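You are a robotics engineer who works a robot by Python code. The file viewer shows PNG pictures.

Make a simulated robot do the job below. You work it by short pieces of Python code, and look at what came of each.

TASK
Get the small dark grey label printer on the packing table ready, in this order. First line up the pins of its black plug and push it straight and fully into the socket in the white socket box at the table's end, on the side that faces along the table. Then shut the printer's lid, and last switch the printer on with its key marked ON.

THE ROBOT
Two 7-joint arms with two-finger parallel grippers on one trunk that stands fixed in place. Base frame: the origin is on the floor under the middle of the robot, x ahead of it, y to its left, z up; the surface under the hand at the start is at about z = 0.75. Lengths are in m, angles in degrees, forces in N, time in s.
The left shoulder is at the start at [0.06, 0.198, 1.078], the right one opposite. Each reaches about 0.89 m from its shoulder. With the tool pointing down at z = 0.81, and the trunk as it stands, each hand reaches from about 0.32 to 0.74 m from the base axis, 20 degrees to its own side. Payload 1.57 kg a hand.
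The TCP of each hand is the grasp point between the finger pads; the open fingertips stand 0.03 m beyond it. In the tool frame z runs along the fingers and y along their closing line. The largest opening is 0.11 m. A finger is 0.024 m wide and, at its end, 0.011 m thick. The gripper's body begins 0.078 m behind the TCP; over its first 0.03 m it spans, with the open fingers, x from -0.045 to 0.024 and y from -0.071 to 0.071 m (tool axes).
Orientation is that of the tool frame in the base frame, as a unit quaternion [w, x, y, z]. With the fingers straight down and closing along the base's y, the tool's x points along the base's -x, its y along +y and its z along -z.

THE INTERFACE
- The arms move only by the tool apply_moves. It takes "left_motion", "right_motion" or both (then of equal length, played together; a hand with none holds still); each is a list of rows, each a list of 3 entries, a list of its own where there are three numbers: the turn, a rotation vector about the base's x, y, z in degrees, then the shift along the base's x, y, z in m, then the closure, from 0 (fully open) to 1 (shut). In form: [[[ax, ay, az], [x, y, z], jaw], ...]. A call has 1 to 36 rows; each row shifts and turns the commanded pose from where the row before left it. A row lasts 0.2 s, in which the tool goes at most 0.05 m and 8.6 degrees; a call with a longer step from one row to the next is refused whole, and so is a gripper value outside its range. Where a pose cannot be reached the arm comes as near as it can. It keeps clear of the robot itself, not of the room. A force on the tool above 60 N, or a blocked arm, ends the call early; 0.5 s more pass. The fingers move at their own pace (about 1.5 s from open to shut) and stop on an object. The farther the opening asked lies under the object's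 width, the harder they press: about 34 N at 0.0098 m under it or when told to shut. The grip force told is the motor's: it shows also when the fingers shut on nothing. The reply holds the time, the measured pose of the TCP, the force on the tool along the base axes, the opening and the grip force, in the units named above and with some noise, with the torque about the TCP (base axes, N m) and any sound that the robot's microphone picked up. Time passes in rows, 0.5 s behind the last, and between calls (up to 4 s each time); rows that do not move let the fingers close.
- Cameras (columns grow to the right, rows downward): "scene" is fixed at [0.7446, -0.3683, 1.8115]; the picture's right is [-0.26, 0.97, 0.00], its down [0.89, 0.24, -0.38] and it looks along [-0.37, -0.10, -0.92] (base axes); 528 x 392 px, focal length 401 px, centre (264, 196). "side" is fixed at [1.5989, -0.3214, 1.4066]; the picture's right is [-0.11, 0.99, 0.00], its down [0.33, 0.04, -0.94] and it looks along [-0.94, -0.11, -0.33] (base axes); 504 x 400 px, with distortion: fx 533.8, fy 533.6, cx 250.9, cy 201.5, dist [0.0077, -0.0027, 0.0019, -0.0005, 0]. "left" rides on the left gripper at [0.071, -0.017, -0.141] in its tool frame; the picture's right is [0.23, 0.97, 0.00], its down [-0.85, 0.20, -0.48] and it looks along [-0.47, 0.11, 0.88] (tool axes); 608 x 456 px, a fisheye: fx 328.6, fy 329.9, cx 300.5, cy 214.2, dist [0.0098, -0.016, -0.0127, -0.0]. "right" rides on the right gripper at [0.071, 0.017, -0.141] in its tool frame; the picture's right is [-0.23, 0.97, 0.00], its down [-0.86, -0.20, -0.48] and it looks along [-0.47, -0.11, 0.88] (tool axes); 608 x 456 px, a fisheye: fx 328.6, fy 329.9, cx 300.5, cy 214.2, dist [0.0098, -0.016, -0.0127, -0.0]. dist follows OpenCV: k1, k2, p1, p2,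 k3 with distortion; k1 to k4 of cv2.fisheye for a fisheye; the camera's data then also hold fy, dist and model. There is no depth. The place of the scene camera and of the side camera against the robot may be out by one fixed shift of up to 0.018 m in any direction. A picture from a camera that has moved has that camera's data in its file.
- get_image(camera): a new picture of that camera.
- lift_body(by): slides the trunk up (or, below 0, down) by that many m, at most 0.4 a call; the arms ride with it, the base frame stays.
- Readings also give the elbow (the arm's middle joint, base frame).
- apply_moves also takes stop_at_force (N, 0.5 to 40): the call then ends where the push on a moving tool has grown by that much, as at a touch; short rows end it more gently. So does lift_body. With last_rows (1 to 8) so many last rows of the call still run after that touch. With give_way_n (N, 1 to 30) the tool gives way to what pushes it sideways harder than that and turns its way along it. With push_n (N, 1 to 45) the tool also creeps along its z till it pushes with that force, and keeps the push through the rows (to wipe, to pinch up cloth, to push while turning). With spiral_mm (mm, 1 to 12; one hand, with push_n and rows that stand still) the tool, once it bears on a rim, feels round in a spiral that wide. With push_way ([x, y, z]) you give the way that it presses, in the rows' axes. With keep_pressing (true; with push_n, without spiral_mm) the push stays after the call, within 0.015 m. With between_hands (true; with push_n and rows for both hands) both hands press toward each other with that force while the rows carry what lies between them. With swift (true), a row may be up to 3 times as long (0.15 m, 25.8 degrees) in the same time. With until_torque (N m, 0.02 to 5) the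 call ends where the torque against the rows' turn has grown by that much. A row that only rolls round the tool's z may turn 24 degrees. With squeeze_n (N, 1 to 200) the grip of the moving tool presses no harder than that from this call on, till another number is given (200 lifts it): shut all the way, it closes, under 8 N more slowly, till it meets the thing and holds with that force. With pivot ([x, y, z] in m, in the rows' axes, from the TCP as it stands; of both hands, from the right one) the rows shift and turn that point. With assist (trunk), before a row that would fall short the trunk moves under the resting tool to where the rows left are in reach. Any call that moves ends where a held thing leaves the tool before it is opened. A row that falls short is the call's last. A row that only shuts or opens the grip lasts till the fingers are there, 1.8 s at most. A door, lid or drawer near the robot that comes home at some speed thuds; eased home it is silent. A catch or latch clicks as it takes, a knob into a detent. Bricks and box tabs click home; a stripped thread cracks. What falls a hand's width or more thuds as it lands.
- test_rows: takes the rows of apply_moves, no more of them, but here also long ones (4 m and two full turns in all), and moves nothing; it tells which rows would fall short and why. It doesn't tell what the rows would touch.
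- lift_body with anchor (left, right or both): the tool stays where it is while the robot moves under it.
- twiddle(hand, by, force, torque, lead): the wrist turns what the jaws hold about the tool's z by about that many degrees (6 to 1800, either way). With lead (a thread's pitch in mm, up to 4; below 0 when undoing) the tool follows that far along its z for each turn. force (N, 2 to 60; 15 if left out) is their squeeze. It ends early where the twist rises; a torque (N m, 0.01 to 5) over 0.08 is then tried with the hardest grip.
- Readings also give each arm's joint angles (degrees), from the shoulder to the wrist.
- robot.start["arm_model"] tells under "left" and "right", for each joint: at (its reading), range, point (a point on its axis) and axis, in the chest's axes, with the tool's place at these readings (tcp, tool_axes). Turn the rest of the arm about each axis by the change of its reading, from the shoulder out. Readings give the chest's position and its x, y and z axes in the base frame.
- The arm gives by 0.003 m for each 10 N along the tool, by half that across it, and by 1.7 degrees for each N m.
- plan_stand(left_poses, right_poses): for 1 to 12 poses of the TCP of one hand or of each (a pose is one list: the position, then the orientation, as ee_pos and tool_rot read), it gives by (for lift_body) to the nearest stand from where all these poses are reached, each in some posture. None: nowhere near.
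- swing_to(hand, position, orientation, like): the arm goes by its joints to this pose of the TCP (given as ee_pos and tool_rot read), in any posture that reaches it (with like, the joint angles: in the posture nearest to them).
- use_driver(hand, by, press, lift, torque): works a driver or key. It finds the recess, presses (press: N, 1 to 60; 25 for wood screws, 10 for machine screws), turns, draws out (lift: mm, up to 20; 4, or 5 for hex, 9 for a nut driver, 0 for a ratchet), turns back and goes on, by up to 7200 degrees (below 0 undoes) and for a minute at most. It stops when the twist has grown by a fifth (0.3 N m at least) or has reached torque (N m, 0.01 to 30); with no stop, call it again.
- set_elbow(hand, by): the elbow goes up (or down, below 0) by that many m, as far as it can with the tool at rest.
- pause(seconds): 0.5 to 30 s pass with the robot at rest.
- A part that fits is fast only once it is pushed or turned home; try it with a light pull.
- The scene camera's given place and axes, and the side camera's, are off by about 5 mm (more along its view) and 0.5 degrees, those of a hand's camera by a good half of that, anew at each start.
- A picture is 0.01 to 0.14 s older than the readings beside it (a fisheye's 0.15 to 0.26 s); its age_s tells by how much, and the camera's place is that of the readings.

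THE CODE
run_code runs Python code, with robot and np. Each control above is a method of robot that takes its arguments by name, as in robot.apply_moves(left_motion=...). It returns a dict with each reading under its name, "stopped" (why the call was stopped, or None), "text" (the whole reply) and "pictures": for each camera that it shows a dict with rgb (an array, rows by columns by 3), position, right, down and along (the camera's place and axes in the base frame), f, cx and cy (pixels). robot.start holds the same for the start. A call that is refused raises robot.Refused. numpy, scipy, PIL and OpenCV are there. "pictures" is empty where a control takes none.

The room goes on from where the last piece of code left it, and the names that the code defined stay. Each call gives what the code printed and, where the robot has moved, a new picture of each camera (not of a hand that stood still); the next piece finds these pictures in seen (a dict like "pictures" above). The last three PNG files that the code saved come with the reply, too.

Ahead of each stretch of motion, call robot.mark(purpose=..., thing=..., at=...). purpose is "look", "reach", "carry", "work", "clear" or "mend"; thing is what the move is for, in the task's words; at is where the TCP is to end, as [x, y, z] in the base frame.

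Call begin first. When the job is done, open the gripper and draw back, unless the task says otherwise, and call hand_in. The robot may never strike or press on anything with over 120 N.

Request:
begin()

```text
The code runs in /workdir/runs/start0.
time_s: 0.0
left_ee_pos: [0.3895, -0.0317, 1.0816]
left_tool_rot: [0.0, 0.0, 1.0, 0.001]
left_force: [-0.3, 0.0, -0.4]
left_torque: [-0.02, 0.02, 0.01]
left_opening: 0.11
left_finger_force: 0.0
left_joint angles: [-61.3, 20.0, -22.8, 99.5, -8.2, 74.8, 42.0]
left_elbow: [0.137, 0.1864, 1.3787]
right_ee_pos: [0.3375, -0.3597, 1.0806]
right_tool_rot: [0.0, 0.0, 1.0, 0.001]
right_force: [-0.1, 0.4, -0.6]
right_torque: [0.01, 0.0, -0.01]
right_opening: 0.1101
right_finger_force: 0.0
right_joint angles: [38.3, -17.5, 19.9, 115.6, -13.5, 74.6, -16.1]
right_elbow: [0.0221, -0.2606, 1.3801]
trunk travel left (down, up): [-0.526, 0.064]
chest position: [0.0001, -0.0014, 1.0784]
chest axes: [[1.0, 0.0, -0.0008], [0.0, 1.0, 0.0008], [0.0008, -0.0008, 1.0]]
at 0 s; pictures: scene, right, left, side
```

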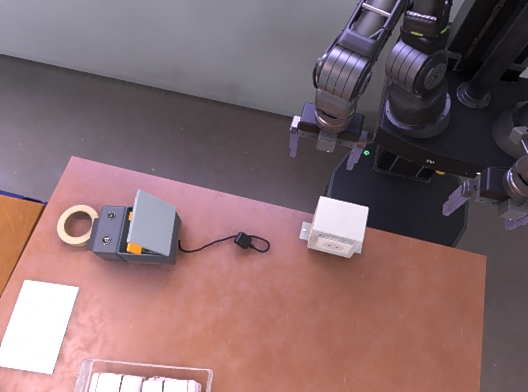

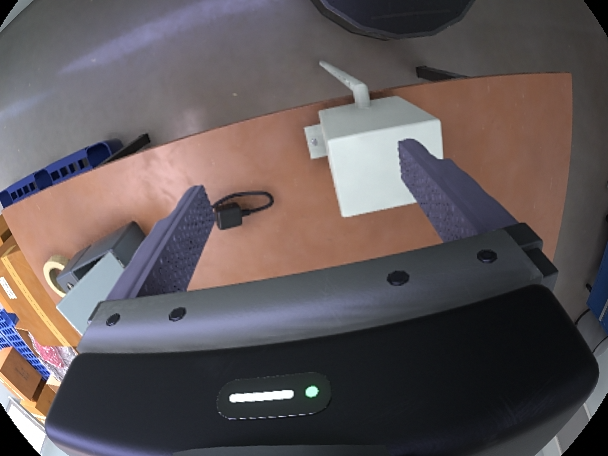

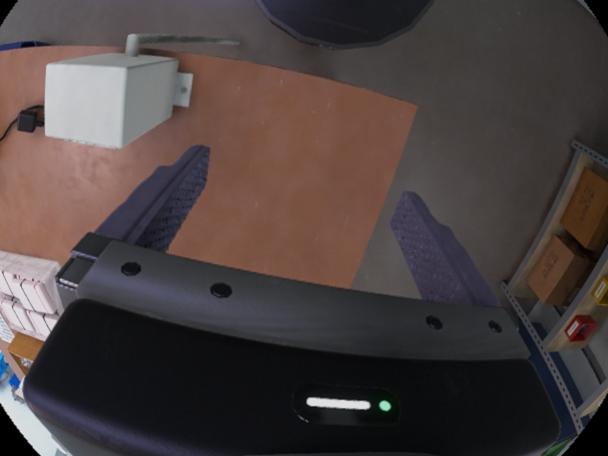

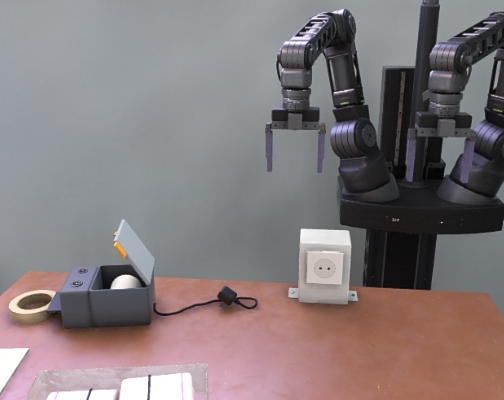

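```python
import numpy as np, cv2
from PIL import Image
from scipy.spatial.transform import Rotation as R
S=robot.start
print(S.keys())
for k,p in S['pictures'].items():
    print(k,{a:(b if a!='rgb' else b.shape) for a,b in p.items()})
print(S['arm_model'])
def crop(p,x0,y0,x1,y1,s,name):
    im=p['rgb'] if isinstance(p,dict) else p
    c=cv2.resize(np.asarray(im)[y0:y1,x0:x1].astype(np.uint8),None,fx=s,fy=s,interpolation=cv2.INTER_CUBIC)
    Image.fromarray(c).save(name)
    return c
P=S['pictures']
crop(P['scene'],170,180,390,280,5,'a.png')
crop(P['side'],140,215,370,330,5,'b.png')
crop(P['right'],180,150,300,250,8,'c.png')
```

```text
dict_keys(['stopped', 'text', 'time_s', 'left_ee_pos', 'left_tool_rot', 'left_force', 'left_torque', 'left_opening', 'left_finger_force', 'left_joint angles', 'left_elbow', 'right_ee_pos', 'right_tool_rot', 'right_force', 'right_torque', 'right_opening', 'right_finger_force', 'right_joint angles', 'right_elbow', 'trunk travel left (down, up)', 'chest position', 'chest axes', 'pictures', 'arm_model'])
scene {'position': array([ 0.7446, -0.3683,  1.8115]), 'right': array([-0.2618,  0.9651,  0.    ]), 'down': array([ 0.8913,  0.2418, -0.3836]), 'along': array([-0.3703, -0.1004, -0.9235]), 'f': 401.2, 'cx': 264.0, 'cy': 196.0, 'age_s': 0.022, 'rgb': (392, 528, 3)}
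right {'position': array([ 0.2676, -0.3433,  1.2211]), 'right': array([0.2267, 0.9739, 0.0024]), 'down': array([ 0.8556, -0.2003,  0.4773]), 'along': array([ 0.4653, -0.1062, -0.8788]), 'f': 328.6, 'cx': 300.5, 'cy': 214.2, 'fy': 329.9, 'dist': array([ 0.0098, -0.016 , -0.0127, -0.    ]), 'model': 'fisheye', 'age_s': 0.238, 'rgb': (456, 608, 3)}
left {'position': array([ 0.3191, -0.0488,  1.2215]), 'right': array([-2.259e-01,  9.742e-01, -3.000e-04]), 'down': array([0.8554, 0.1986, 0.4785]), 'along': array([ 0.4662,  0.1078, -0.8781]), 'f': 328.6, 'cx': 300.5, 'cy': 214.2, 'fy': 329.9, 'dist': array([ 0.0098, -0.016 , -0.0127, -0.    ]), 'model': 'fisheye', 'age_s': 0.201, 'rgb': (456, 608, 3)}
side {'position': array([ 1.5989, -0.3214,  1.4066]), 'right': array([-0.1112,  0.9938,  0.    ]), 'down': array([ 0.325 ,  0.0364, -0.945 ]), 'along': array([-0.9392, -0.1051, -0.327 ]), 'f': 533.8, 'cx': 250.9, 'cy': 201.5, 'fy': 533.6, 'dist': array([ 0.0077, -0.0027,  0.0019, -0.0005,  0.    ]), 'model': 'radial', 'age_s': 0.048, 'rgb': (400, 504, 3)}
{'left': {'at': [-61.29, 20.02, -22.77, 99.48, -8.16, 74.83, 41.95], 'range': [[-129.0, 129.0], [-84.0, 118.0], [-147.0, 147.0], [2.0, 147.0], [-164.0, 164.0], [-81.0, 81.0], [-172.0, 172.0]], 'point': [[0.0592, 0.1442, -0.1504], [0.0591, 0.1993, 0.0001], [0.0742, 0.203, 0.0912], [0.1368, 0.1885, 0.3002], [0.2241, 0.1169, 0.3068], [0.3878, -0.0301, 0.2477], [0.3879, -0.0302, 0.1777]], 'axis': [[-0.0008, 0.3436, 0.9391], [0.8772, 0.4512, -0.1644], [-0.1637, -0.0409, -0.9857], [0.6341, 0.761, -0.1368], [-0.7185, 0.6453, 0.2596], [0.6683, 0.7439, 0.0002], [-0.0018, 0.0013, 1.0]], 'slides': [False, False, False, False, False, False, False], 'tcp': [0.3882, -0.0304, 0.0047], 'tool_axes': [[-1.0, -0.0003, -0.0018], [-0.0003, 1.0, -0.0013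], [0.0018, -0.0013, -1.0]]}, 'right': {'at': [38.33, -17.51, 19.88, 115.61, -13.54, 74.65, -16.08], 'range': [[-129.0, 129.0], [-84.0, 118.0], [-147.0, 147.0], [2.0, 147.0], [-164.0, 164.0], [-81.0, 81.0], [-172.0, 172.0]], 'point': [[0.0592, -0.1427, -0.1502], [0.0591, -0.1976, 0.0004], [0.0372, -0.2115, 0.0891], [0.0191, -0.2574, 0.3021], [0.1251, -0.2967, 0.3077], [0.3362, -0.3576, 0.2476], [0.3362, -0.3576, 0.1776]], 'axis': [[0.0008, 0.3422, -0.9397], [0.6199, 0.7371, 0.2689], [-0.2368, -0.151, 0.9598], [0.3287, 0.9172, 0.2254], [0.9268, -0.2673, -0.2638], [0.277, 0.9609, -0.0004], [0.0008, -0.0007, -1.0]], 'slides': [False, False, False, False, False, False, False], 'tcp': [0.3364, -0.3578, 0.0046], 'tool_axes': [[-1.0, 0.0001, -0.0008], [0.0001, 1.0, -0.0007], [0.0008, -0.0007, -1.0]]}}
at 0 s; pictures: a.png, b.png, c.png
```

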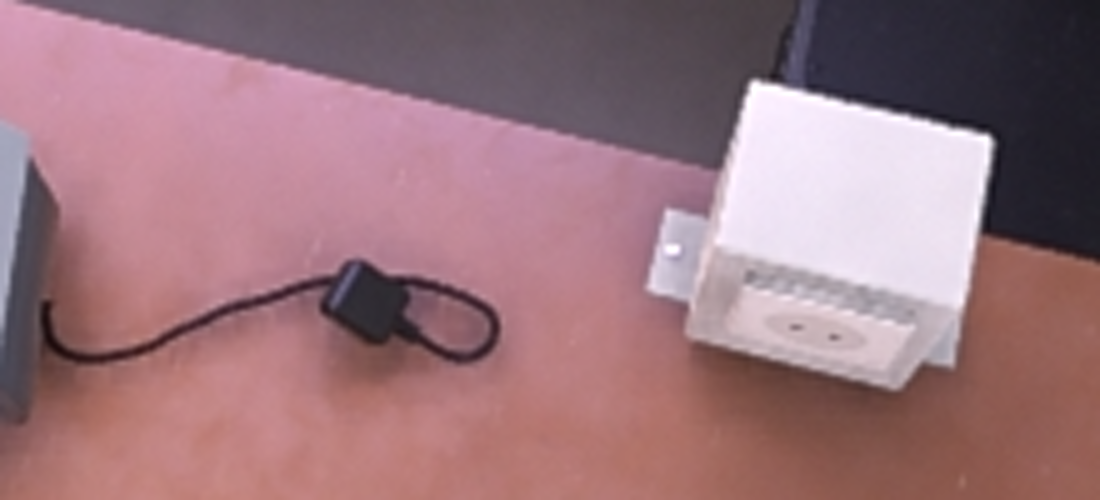

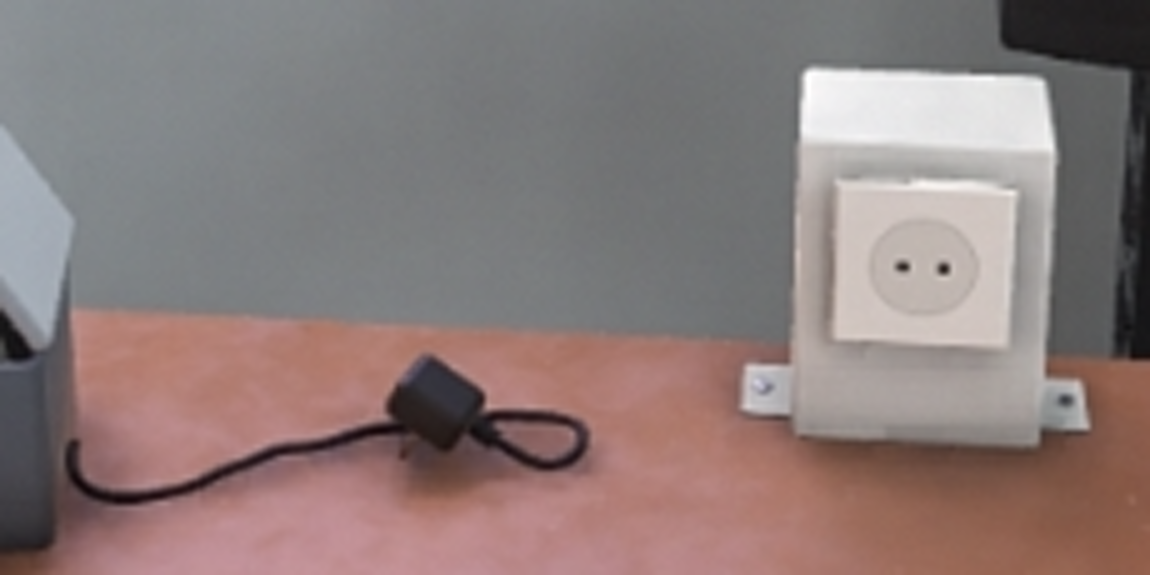

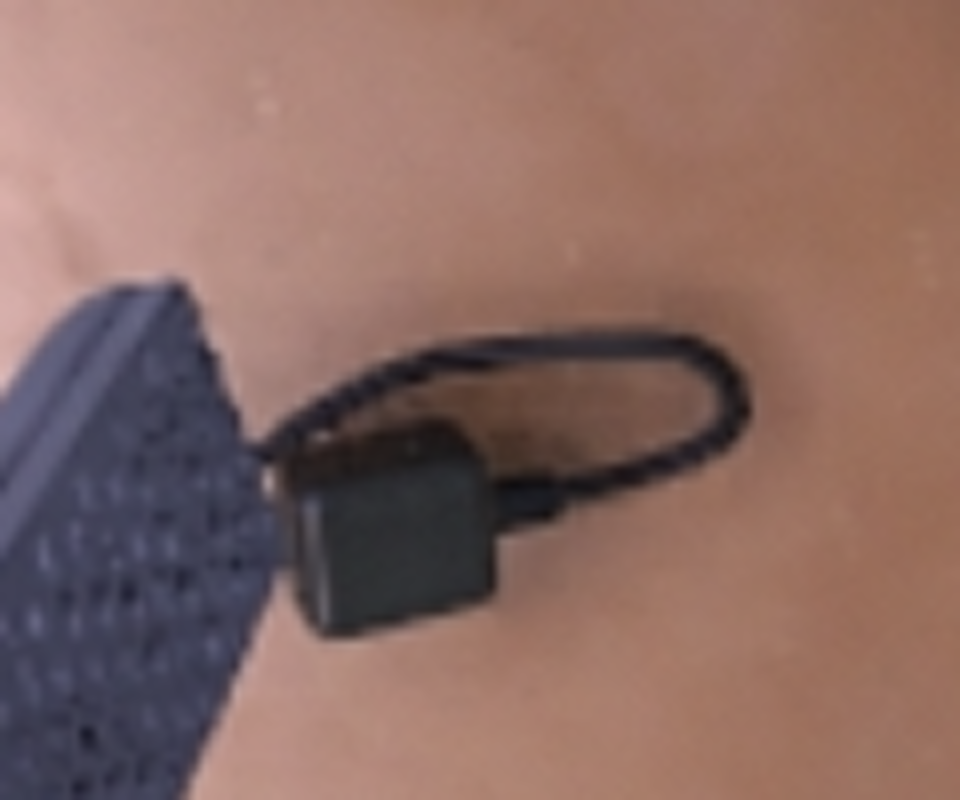

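```python
def getp(cam):
    r=robot.get_image(camera=cam)
    return r['pictures'][cam]
def avg(cam,n=8):
    ps=[getp(cam) for _ in range(n)]
    p=dict(ps[-1]); p['rgb']=np.mean([q['rgb'].astype(float) for q in ps],0)
    for k in ['position','right','down','along']:
        p[k]=np.mean([q[k] for q in ps],0)
    return p
r=robot.get_image(camera='side'); print(r['text'])
A0={c:avg(c,6) for c in ['scene','side','right','left']}
def crop(p,x0,y0,x1,y1,s,name=None,gamma=1.0,grid=0):
    im=p['rgb'] if isinstance(p,dict) else p
    a=np.asarray(im,float)[y0:y1,x0:x1]
    a=255*(a/255)**gamma
    c=np.clip(cv2.resize(a,None,fx=s,fy=s,interpolation=cv2.INTER_CUBIC),0,255).astype(np.uint8).copy()
    if grid:
        for x in range((x0//grid+1)*grid,x1,grid):
            X=int((x-x0+0.5)*s); cv2.line(c,(X,0),(X,8),(255,255,0),1); cv2.putText(c,str(x),(X-12,22),0,0.4,(255,255,0),1)
        for y in range((y0//grid+1)*grid,y1,grid):
            Y=int((y-y0+0.5)*s); cv2.line(c,(0,Y),(8,Y),(255,255,0),1); cv2.putText(c,str(y),(10,Y+4),0,0.4,(255,255,0),1)
    if name: Image.fromarray(c).save(name)
    return c
crop(A0['scene'],220,220,280,265,18,'a.png',0.6,5)
crop(A0['side'],205,275,265,320,18,'b.png',0.6,5)
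crop(A0['right'],200,180,280,240,14,'c.png',0.6,5)
print(robot.get_image(camera='side')['text'])
```

```text
taken
taken
at 0 s; pictures: a.png, b.png, c.png
```

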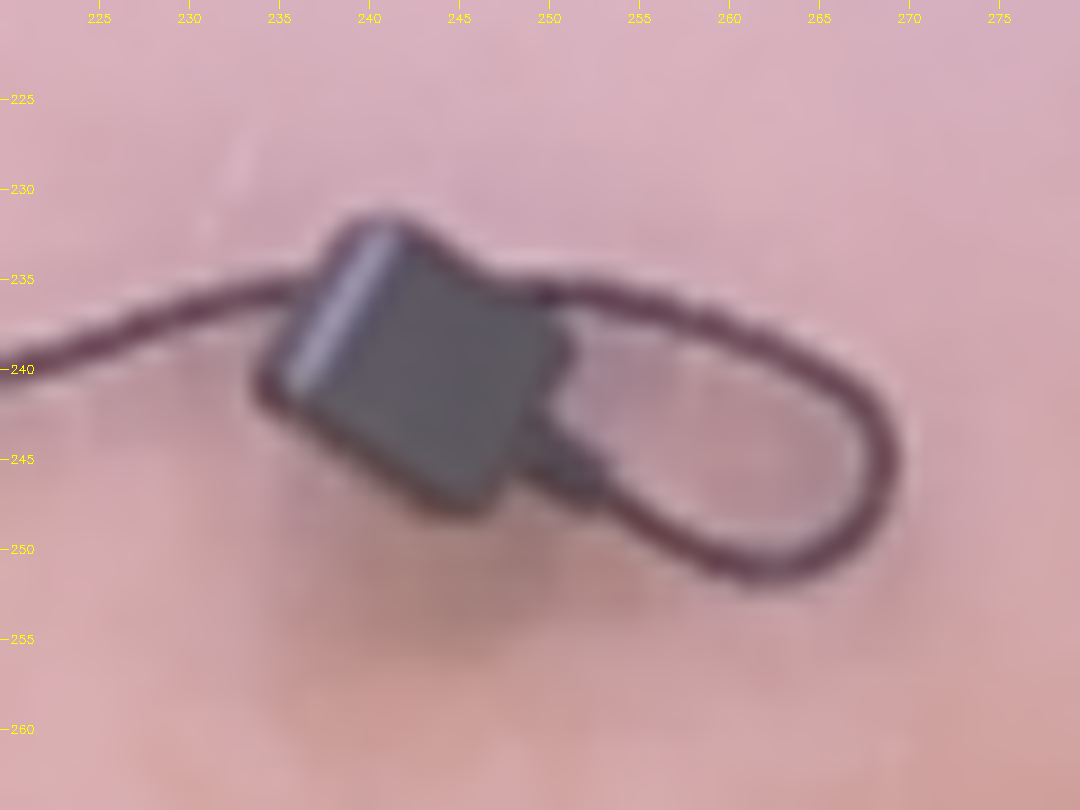

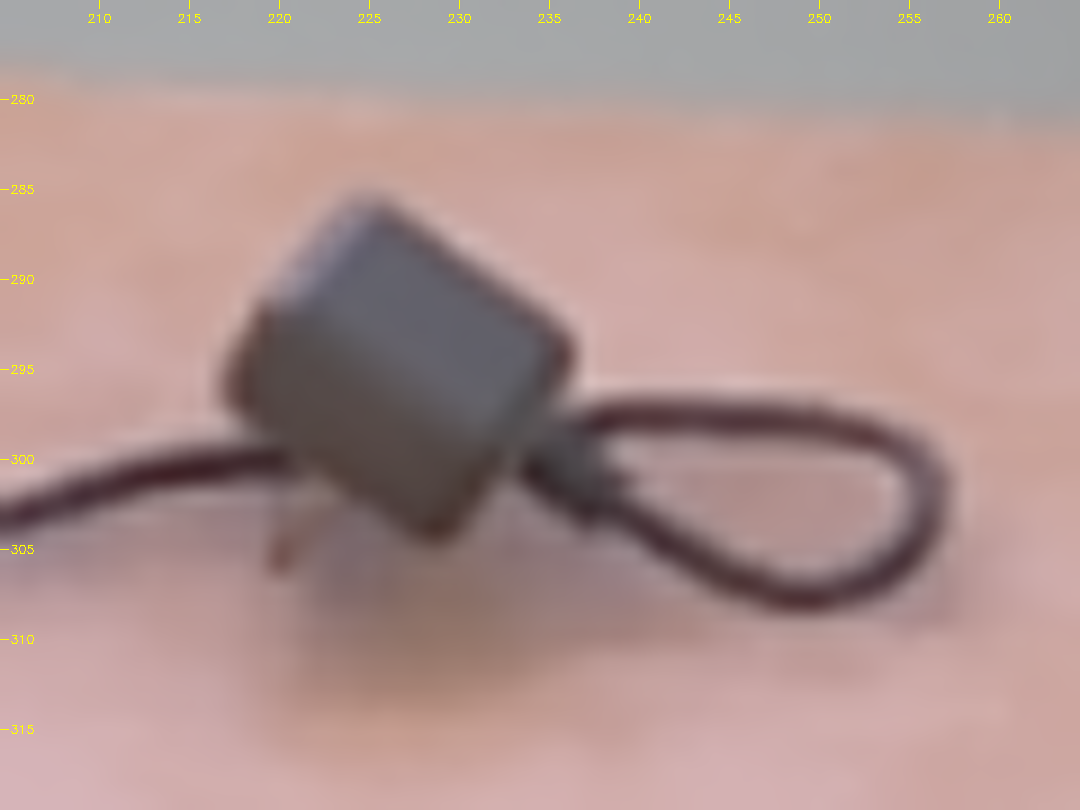

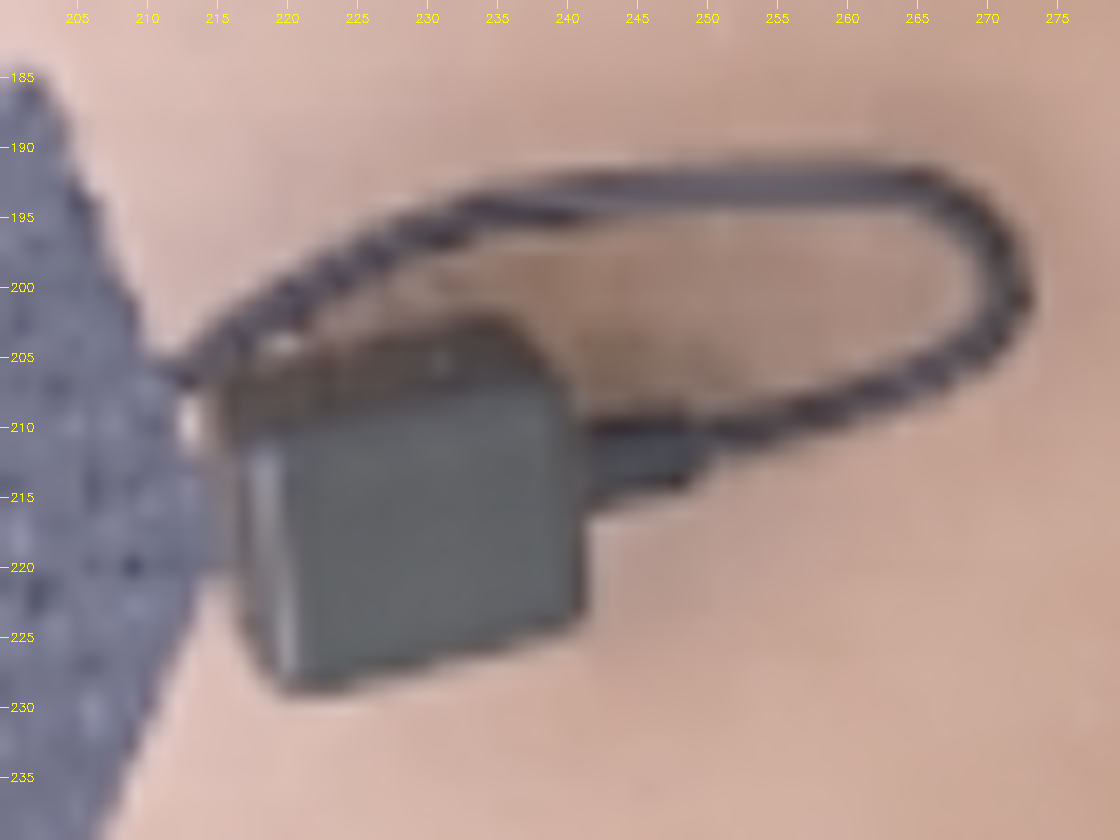

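```python
def axes(p): return np.array([p['right'],p['down'],p['along']],float)
def orth(M):
    U,_,V=np.linalg.svd(M); return U@V
def proj(p,X):
    X=np.atleast_2d(X); c=(X-p['position'])@orth(axes(p)).T
    f=p['f']; fy=p.get('fy',f); m=p.get('model')
    if m=='fisheye':
        r=np.hypot(c[:,0],c[:,1]); th=np.arctan2(r,c[:,2]); k=p['dist']
        td=th*(1+k[0]*th**2+k[1]*th**4+k[2]*th**6+k[3]*th**8)
        x=c[:,0]/np.maximum(r,1e-12)*td; y=c[:,1]/np.maximum(r,1e-12)*td
    else:
        x=c[:,0]/c[:,2]; y=c[:,1]/c[:,2]
        if m=='radial':
            k1,k2,p1,p2,k3=p['dist']; r2=x*x+y*y; g=1+k1*r2+k2*r2**2+k3*r2**3
            x,y=x*g+2*p1*x*y+p2*(r2+2*x*x), y*g+p1*(r2+2*y*y)+2*p2*x*y
    return np.c_[f*x+p['cx'],fy*y+p['cy']]
from scipy.optimize import least_squares
def ray(p,uv):
    M=orth(axes(p)); f=p['f']
    x0=np.array([(uv[0]-p['cx'])/f,(uv[1]-p['cy'])/f])
    s=least_squares(lambda x:proj(p,p['position']+np.r_[x,1]@M)[0]-uv,x0)
    d=np.r_[s.x,1]@M; return d/np.linalg.norm(d)
def onz(p,uv,z):
    d=ray(p,uv); return p['position']+d*(z-p['position'][2])/d[2]
def tri(obs):
    A=np.zeros((3,3));b=np.zeros(3)
    for p,uv in obs:
        d=ray(p,uv); M=np.eye(3)-np.outer(d,d); A+=M; b+=M@p['position']
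    X=np.linalg.solve(A,b)
    s=least_squares(lambda X:np.concatenate([proj(p,X)[0]-uv for p,uv in obs]),X)
    return s.x,s.fun
np.set_printoptions(precision=4,suppress=True,linewidth=160)
crop(A0['scene'],295,190,375,265,13,'a.png',1.6,5)
crop(A0['side'],282,222,364,310,12,'b.png',1.5,5)
crop(A0['right'],295,50,455,225,6,'c.png',1.3,10)
```

```text
at 0 s; pictures: a.png, b.png, c.png
```

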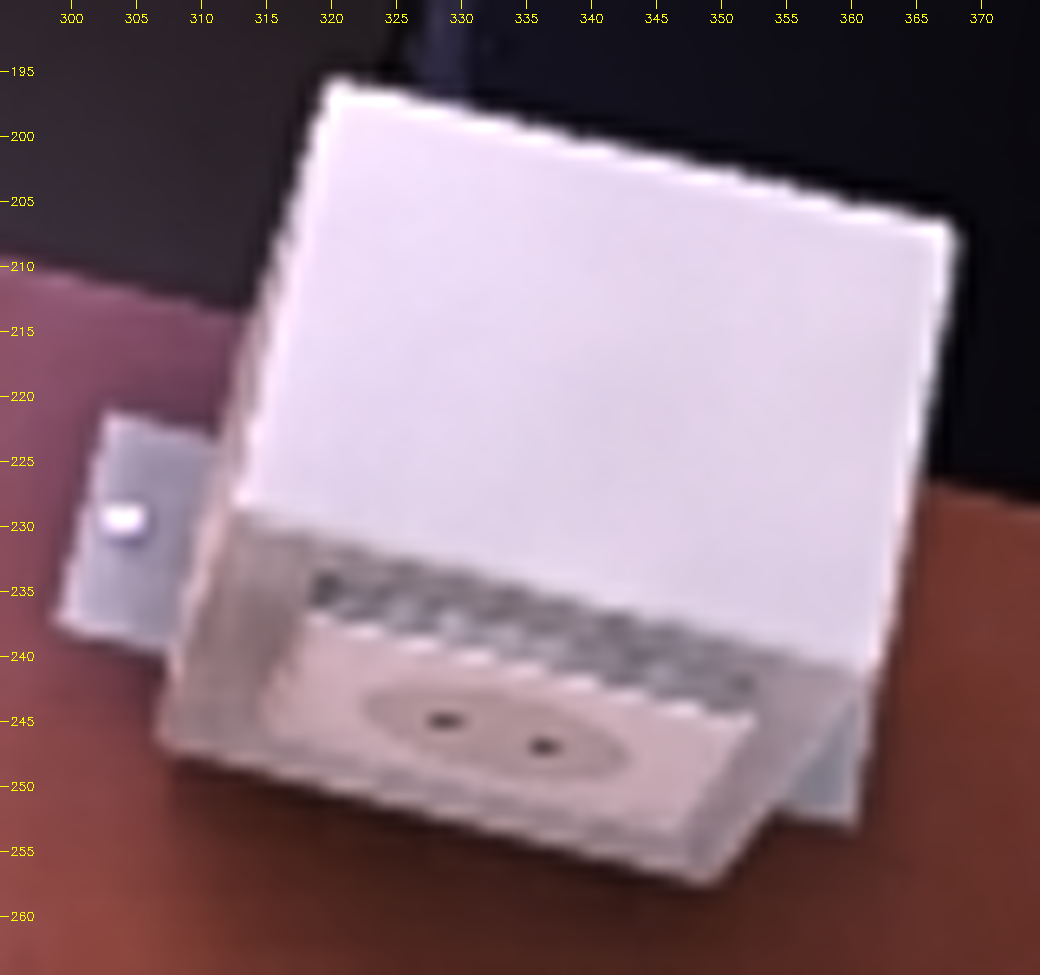

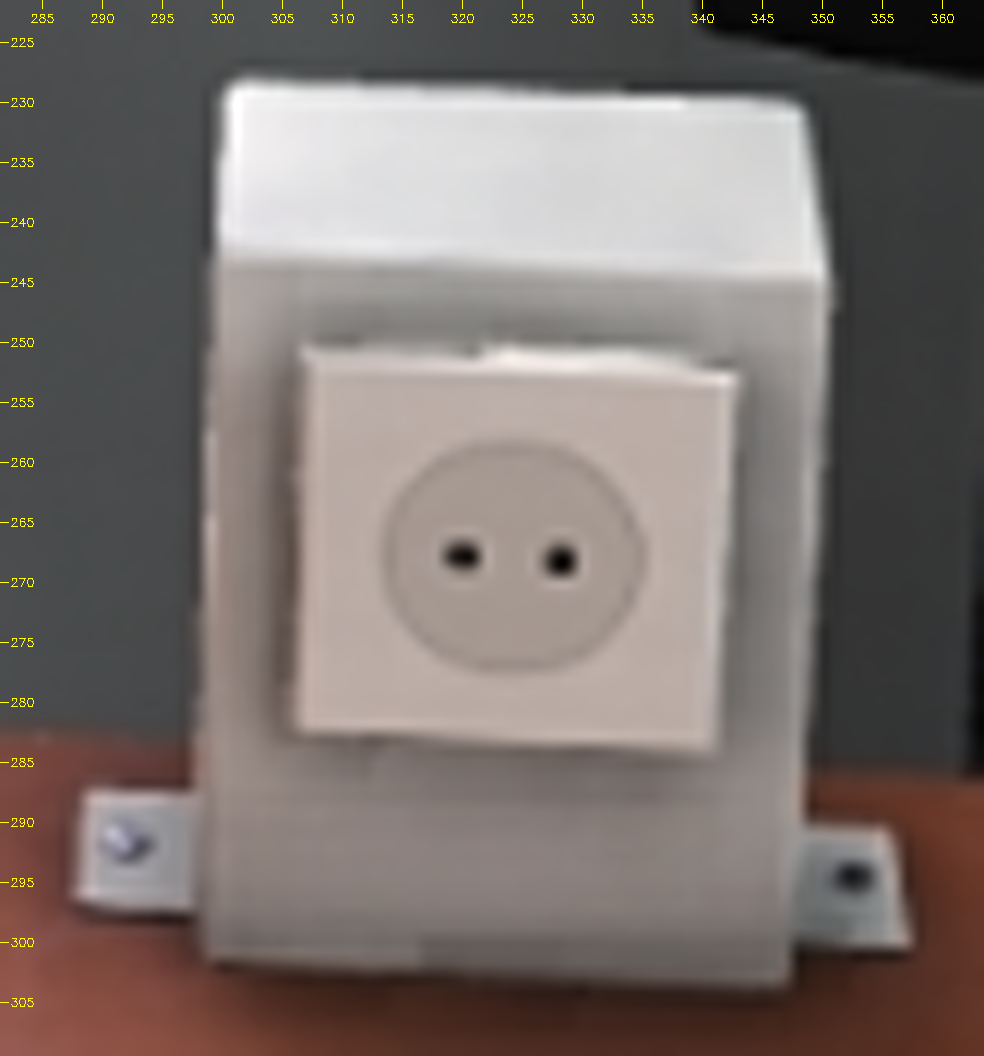

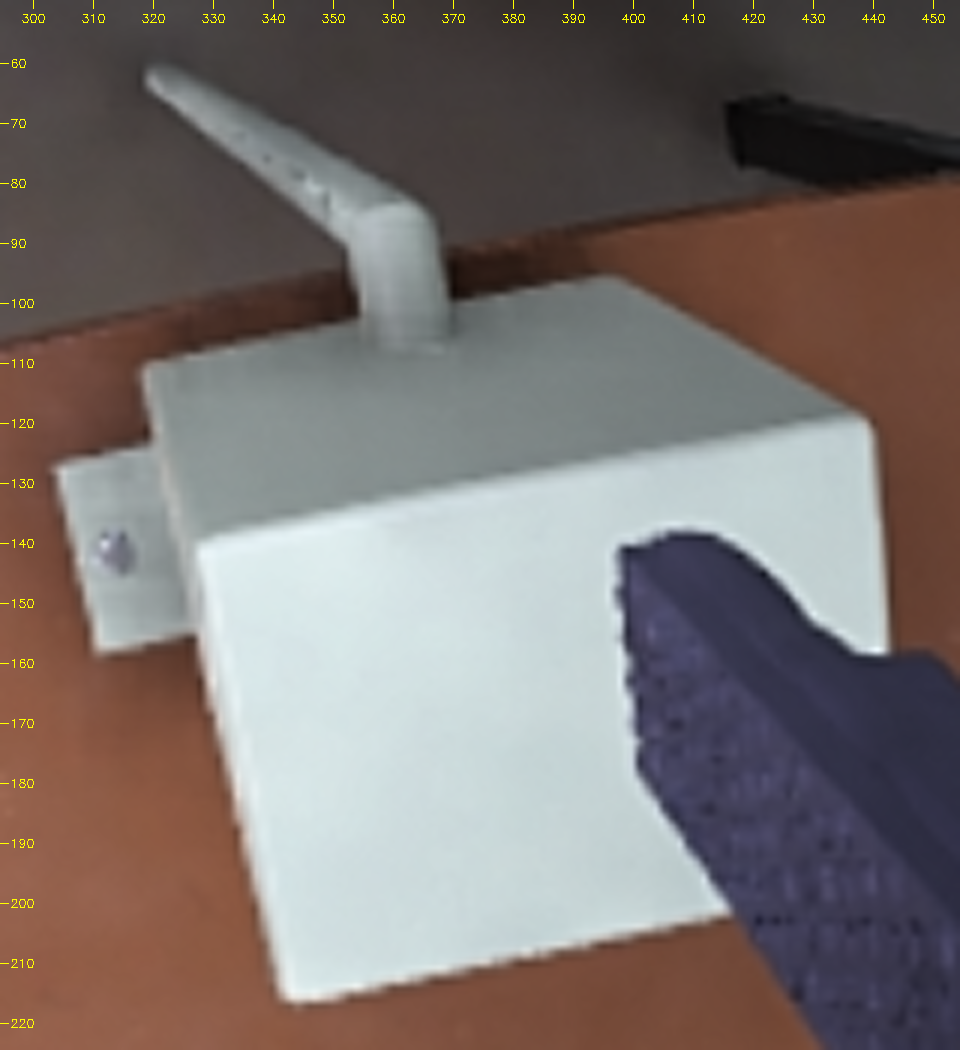

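```python
crop(A0['scene'],50,180,195,275,8,'a.png',0.8,5)
crop(A0['side'],5,210,170,335,7,'b.png',0.8,5)
crop(A0['left'],0,25,210,160,6,'c.png',0.9,10)
```

```text
at 0 s; pictures: a.png, b.png, c.png
```

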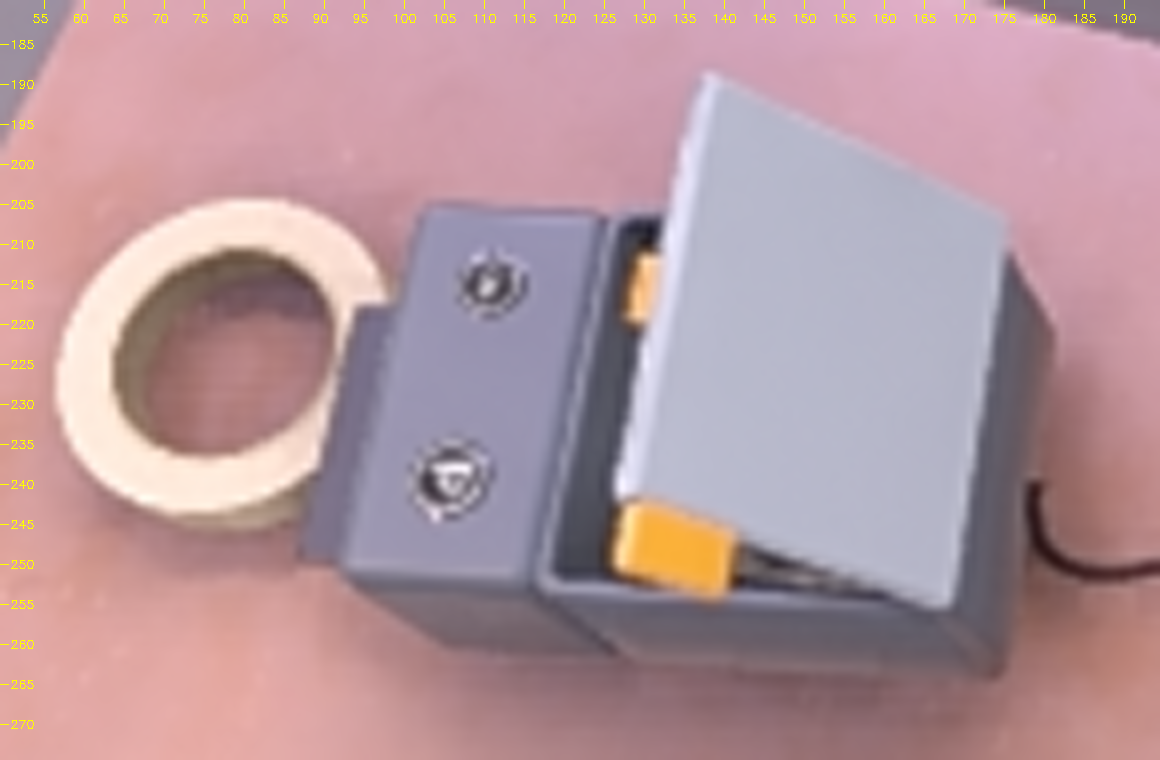

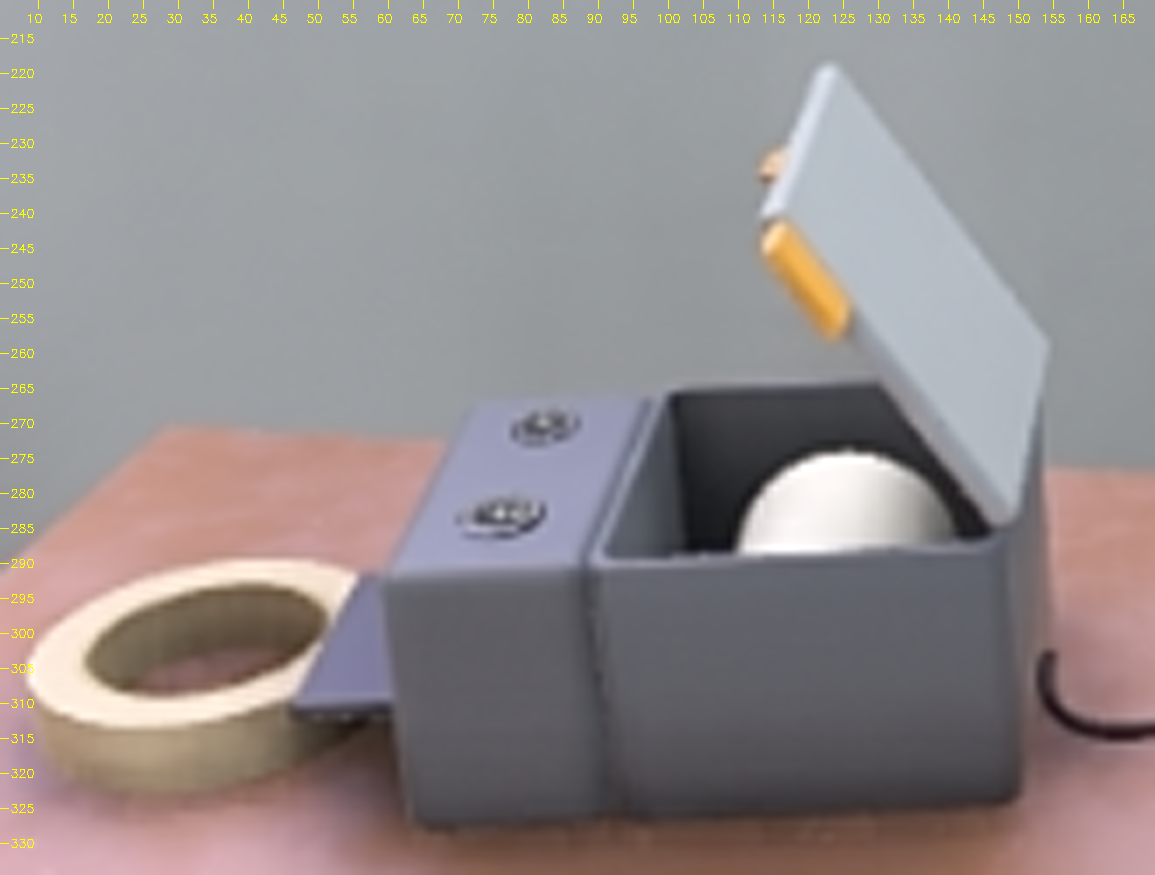

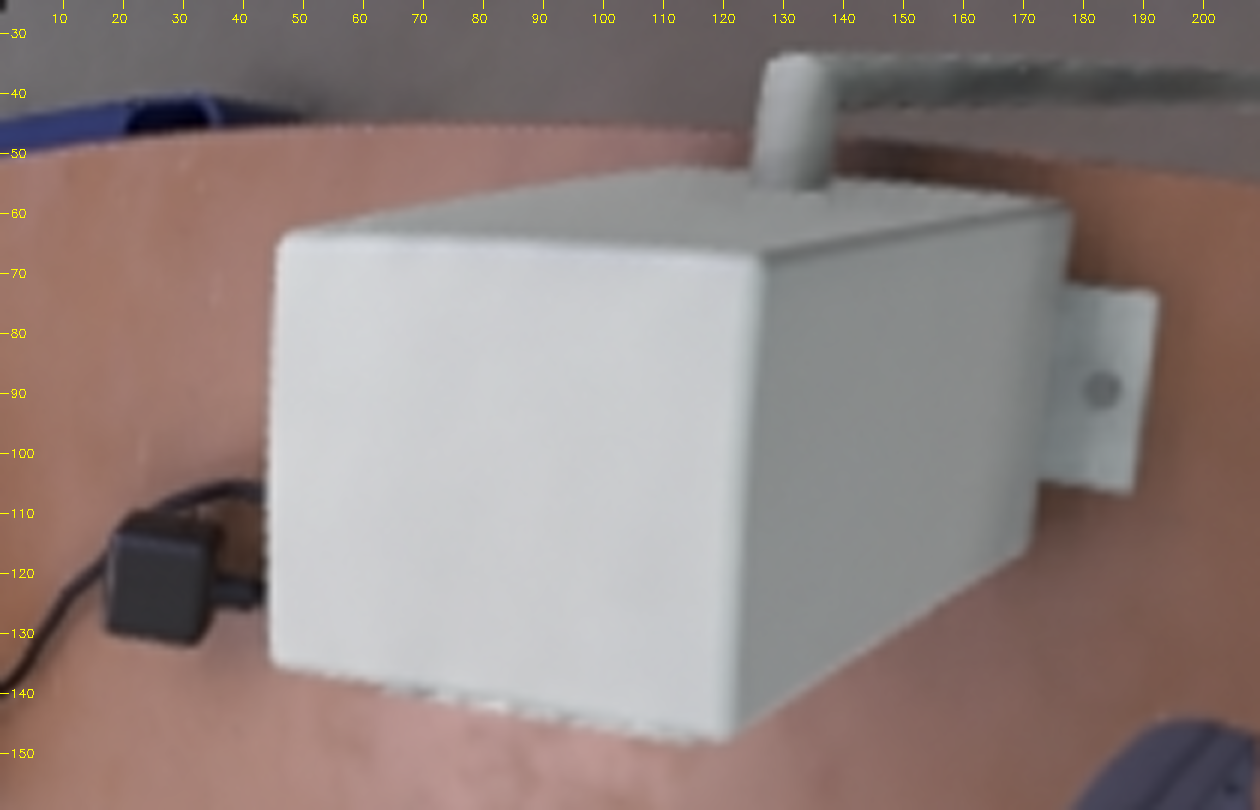

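```python
def Rq(q): return R.from_quat([q[1],q[2],q[3],q[0]]).as_matrix()
def qR(M):
    q=R.from_matrix(M).as_quat(); return [q[3],q[0],q[1],q[2]]
def draw(p,x0,y0,x1,y1,s,name,pts=(),lines=(),gamma=1.0,grid=10):
    c=crop(p,x0,y0,x1,y1,s,None,gamma,grid)
    f=lambda uv:(int(round((uv[0]-x0+0.5)*s)),int(round((uv[1]-y0+0.5)*s)))
    for X in pts: cv2.circle(c,f(proj(p,X)[0]),2,(255,0,0),-1)
    for a,b in lines:
        uv=proj(p,np.linspace(a,b,8))
        for i in range(7): cv2.line(c,f(uv[i]),f(uv[i+1]),(0,255,0),1,cv2.LINE_AA)
    if name: Image.fromarray(c).save(name)
    return c
def tips(r,h):
    M=Rq(r[h+'_tool_rot']); t=np.array(r[h+'_ee_pos']); o=r[h+'_opening']/2
    return [t+M@np.array([x,sg*(o+dy),0.03]) for sg in(-1,1) for x in(-.012,.012) for dy in (0,0.011)]
pts=tips(S,'left')+tips(S,'right')
draw(A0['scene'],280,105,375,180,12,'a.png',pts,gamma=0.7,grid=5)
draw(A0['side'],255,110,490,195,6,'b.png',pts,gamma=0.7,grid=10)
draw(A0['right'],140,110,480,300,4,'c.png',tips(S,'right'),gamma=0.7,grid=10);
```

```text
at 0 s; pictures: a.png, b.png, c.png
```

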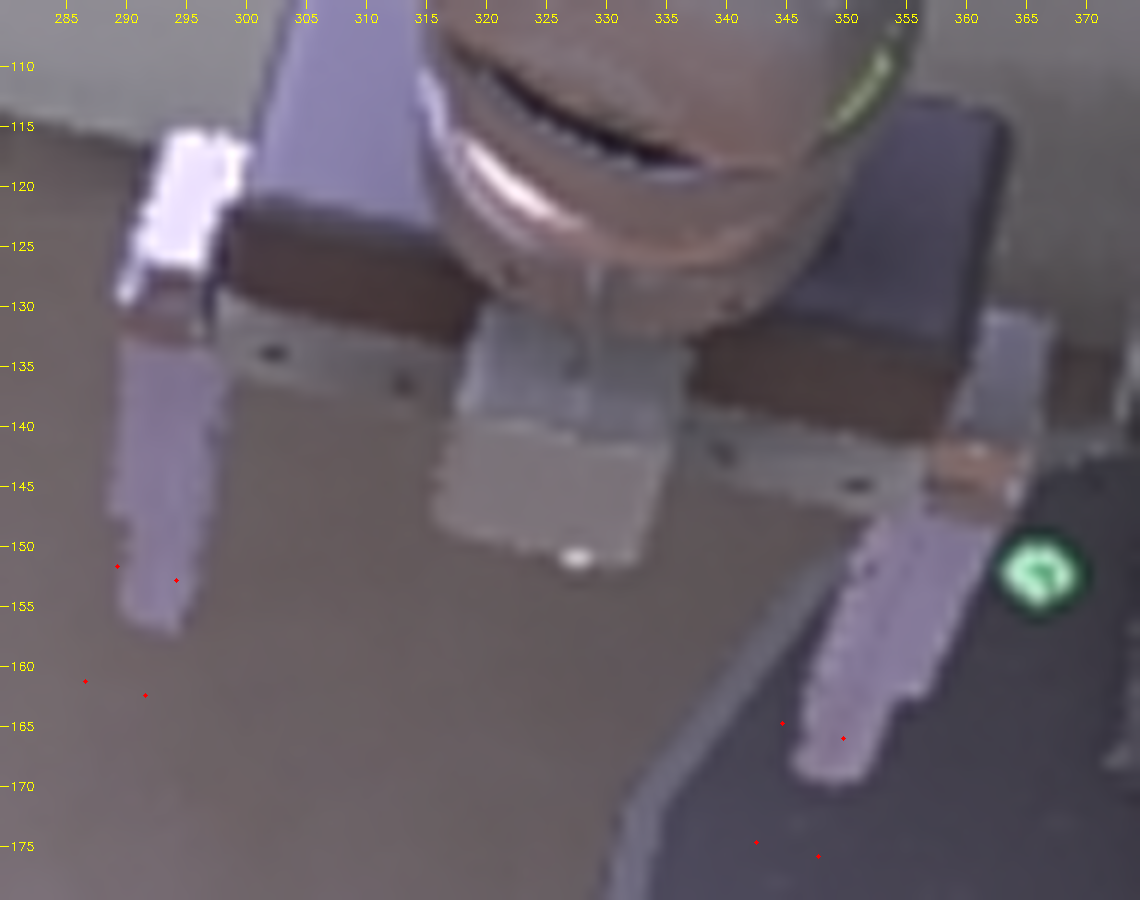

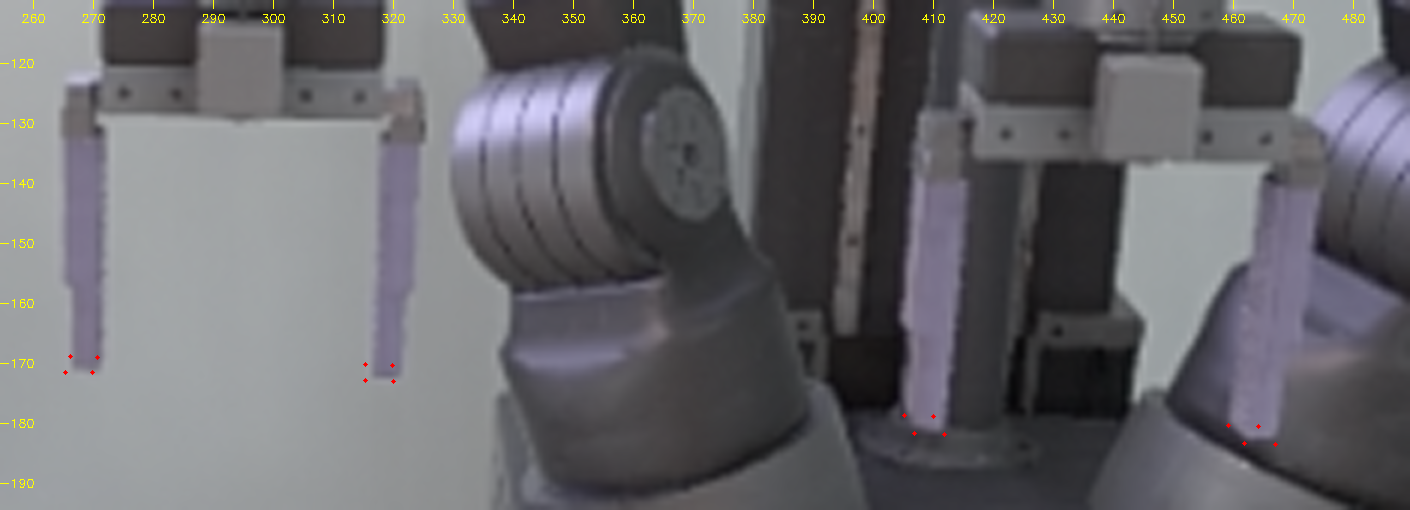

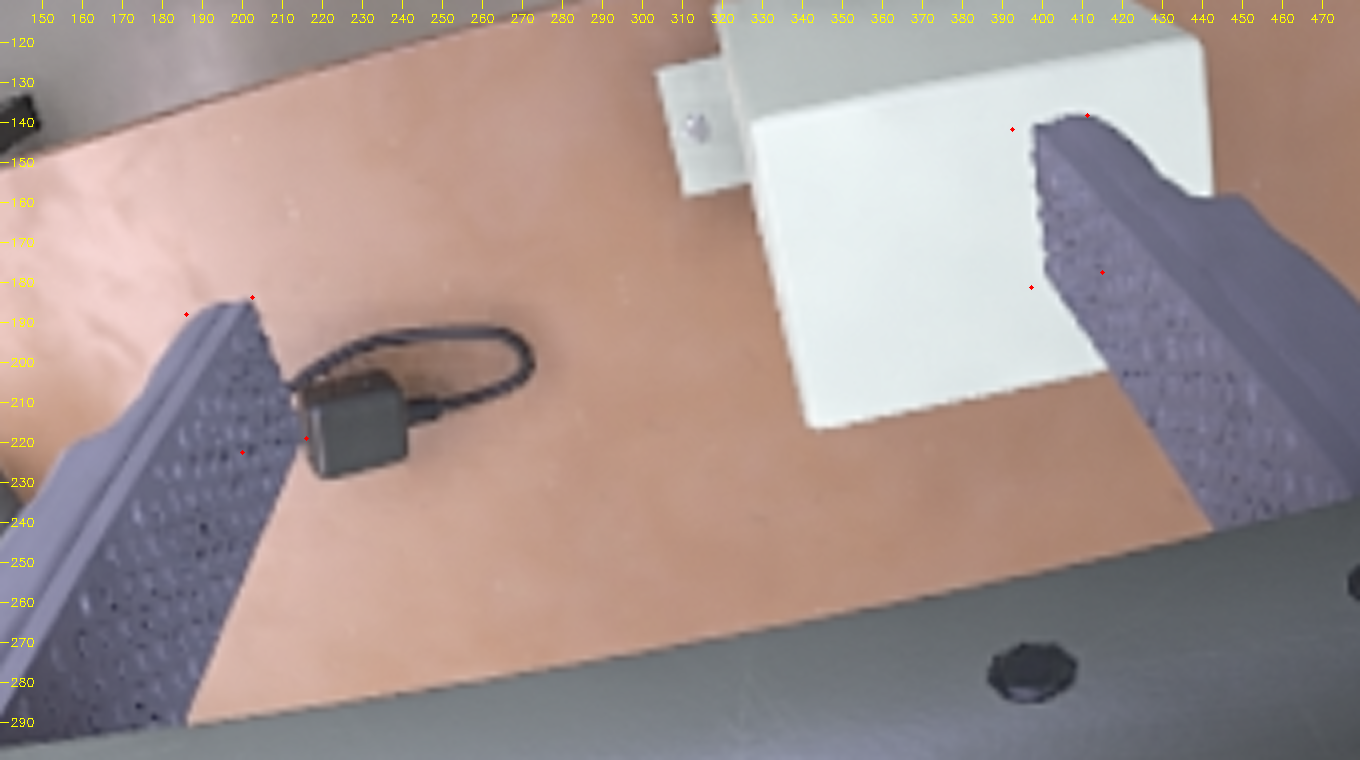

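```python
def U(X,Y,x0,y0,s): return np.array([X/s+x0-0.5,Y/s+y0-0.5])
def adj(p,d):
    q=dict(p); M=orth(axes(p))
    q['position']=p['position']+d[:3]@M
    M2=R.from_rotvec(d[3:6]).as_matrix().T@M
    q['right'],q['down'],q['along']=M2
    return q
def boxpts(b):
    cx,cy,yaw,w,d,h,z0,pt,pw,pz,hs=b
    M=R.from_euler('z',yaw).as_matrix()
    f=lambda x,y,z: np.array([cx,cy,z0])+M@np.array([x,y,z])
    D={}
    for nz,z in(('t',h),('b',0)):
        for nx,x in(('f',0),('b',-d)):
            for ny,y in(('-',-w/2),('+',w/2)): D[nz+nx+ny]=f(x,y,z)
    for ny,sg in(('-',-1),('+',1)):
        D['h'+ny]=f(pt,sg*hs/2,pz); D['pt'+ny]=f(pt,sg*pw/2,pz+pw/2); D['pb'+ny]=f(pt,sg*pw/2,pz-pw/2)
    return D
ob={'scene':((295,190,13),{'tb-':(327,75),'tb+':(959,226),'tf-':(234,508),'tf+':(877,673),'bf-':(157,746),'bf+':(717,887),'h-':(446,720),'h+':(544,747),'pt-':(305,615),'pt+':(755,718),'pb-':(257,722),'pb+':(675,830),'fb-':(105,411),'ff-':(54,622),'s-':(122,522),'ff+':(857,829)}),
'side':((282,222,12),{'tb-':(225,80),'tb+':(805,100),'tf-':(215,252),'tf+':(832,277),'bf-':(198,962),'bf+':(790,987),'h-':(462,555),'h+':(561,560),'pt-':(303,358),'pt+':(738,378),'pb-':(296,732),'pb+':(716,751),'fb-':(85,790),'ff-':(74,904),'s-':(127,842),'fb+':(890,828),'ff+':(912,946),'s+':(853,876)}),
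'right':((295,50,6),{'tb-':(198,543),'tb+':(872,413),'tf-':(286,1005),'bb-':(142,367),'bb+':(612,274),'fb-':(53,466),'ff-':(96,655),'s-':(114,551)}),
'left':((0,25,6),{'tb-':(279,233),'tb+':(762,258),'tf-':(268,665),'tf+':(732,745),'bb+':(1073,203),'bf+':(1029,550),'bb-':(670,166),'fb+':(1159,292),'ff+':(1133,494),'s+':(1101,389)})}
OBS=[(c,k,U(*v,*o[0])) for c,o in ob.items() for k,v in o[1].items()]
# further free points: strain relief end, table corner, lid corner
OBS+=[('scene','sr',U(602,488,220,220,18)),('side','sr',U(612,502,205,275,18)),('right','sr',U(703,455,200,180,14))]
OBS+=[('scene','tc',np.array([486.5,255.5])),('side','tc',np.array([488.5,293.0])),('right','tc',np.array([571,72.5])),('left','tc',np.array([417,106.]))]
OBS+=[('scene','k1',U(490,284,50,180,8)),('side','k1',U(545,425,5,210,7)),('scene','k2',U(449,479,50,180,8)),('side','k2',U(505,514,5,210,7))]
free=['fb-','ff-','s-','fb+','ff+','s+','sr','tc','k1','k2']
def tipc(r,h,sg,x):
    M=Rq(r[h+'_tool_rot']); return np.array(r[h+'_ee_pos'])+M@np.array([x,sg*(r[h+'_opening']/2+0.0055),0.03])
KN=[('scene',tipc(S,'right',-1,-.012),U(150,630,280,105,12)),('scene',tipc(S,'right',1,-.012),U(828,783,280,105,12)),
('side',tipc(S,'right',-1,-.012),U(86,371,255,110,6)),('side',tipc(S,'right',1,-.012),U(387,379,255,110,6)),
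('side',tipc(S,'left',-1,-.012),U(932,431,255,110,6)),('side',tipc(S,'left',1,-.012),U(1262,440,255,110,6))]
cams=['scene','side','right','left']
f0=[tri([(A0[c],uv) for c,k,uv in OBS if k==n])[0] for n in free]
def res(x):
    C={c:adj(A0[c],x[6*i:6*i+6]) for i,c in enumerate(cams)}
    D=boxpts(x[24:35]); D.update({n:x[35+3*i:38+3*i] for i,n in enumerate(free)})
    r=[(proj(C[c],D[k])[0]-uv)/(1.0 if k=='tc' else 0.5) for c,k,uv in OBS]
    r+=[(proj(C[c],X)[0]-uv)/0.7 for c,X,uv in KN]
    for i,c in enumerate(cams):
        sp,sr=(0.012,0.009) if i<2 else (0.002,0.005)
        r+=[x[6*i:6*i+3]/sp,x[6*i+3:6*i+6]/sr]
    return np.concatenate(r)
x0=np.r_[np.zeros(24),0.42,-0.26,0,0.12,0.09,0.16,0.75,0.01,0.08,0.1,0.019,np.concatenate(f0)]
sol=least_squares(res,x0,x_scale=0.01); x=sol.x
print(np.sqrt(np.mean(sol.fun**2)))
sd=np.sqrt(np.diag(np.linalg.inv(sol.jac.T@sol.jac)))
print(x[:24].reshape(4,6)); print(x[24:35],np.degrees(x[26])); print(sd[24:35])
for i,n in enumerate(free): print(n,x[35+3*i:38+3*i])
DC={c:x[6*i:6*i+6].copy() for i,c in enumerate(cams)}
C0={c:adj(A0[c],DC[c]) for c in cams}
BOX=x[24:35].copy(); BP=boxpts(BOX); print(BP['h-'],BP['h+'])
for (c,k,uv),e in zip(OBS,sol.fun[:2*len(OBS)].reshape(-1,2)):
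    if np.abs(e).max()>1.5: print(c,k,e)
print(sol.fun[2*len(OBS):])
```

```text
0.45935956470342404
[[-0.0042  0.0081 -0.0056 -0.0029 -0.0036  0.0091]
 [-0.0006 -0.0044 -0.0062 -0.0037 -0.0021  0.0038]
 [-0.0015  0.0011  0.0002 -0.0012 -0.0002  0.0041]
 [-0.0011 -0.0018 -0.0009 -0.0004  0.0007 -0.0016]]
[ 0.4487 -0.2797 -0.0018  0.1184  0.0887  0.1577  0.7509  0.0088  0.0825  0.0986  0.0191] -0.10567529685976643
[0.0012 0.0008 0.0036 0.0005 0.0005 0.001  0.0018 0.0009 0.0008 0.0012 0.0012]
fb- [ 0.3794 -0.365   0.7512]
ff- [ 0.4289 -0.3654  0.7518]
s- [ 0.4034 -0.3554  0.7525]
fb+ [ 0.3788 -0.1951  0.7517]
ff+ [ 0.4296 -0.1942  0.7523]
s+ [ 0.4043 -0.2053  0.7541]
sr [ 0.4888 -0.4787  0.7634]
tc [0.3508 0.1354 0.7503]
k1 [ 0.5215 -0.8447  0.8465]
k2 [ 0.5851 -0.8309  0.8474]
[ 0.4575 -0.2893  0.8495] [ 0.4575 -0.2702  0.8495]
right bb+ [1.5431 0.04  ]
[-0.0464 -0.215  -0.9046 -0.2121  0.0131  0.1275 -0.4447  0.0326  0.1876 -0.1715  0.0317 -0.1585 -0.351   0.6746 -0.4704 -0.3229 -0.4026  1.0142 -0.0532
 -0.3675 -0.518  -0.4092 -0.2364  0.4177 -0.7713  0.553   0.0886 -0.2443 -0.036   0.8198 -0.5357 -0.8844 -0.4286 -0.0897  0.1425 -0.3288]
at 0 s; pictures: none, as the robot has not moved
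```

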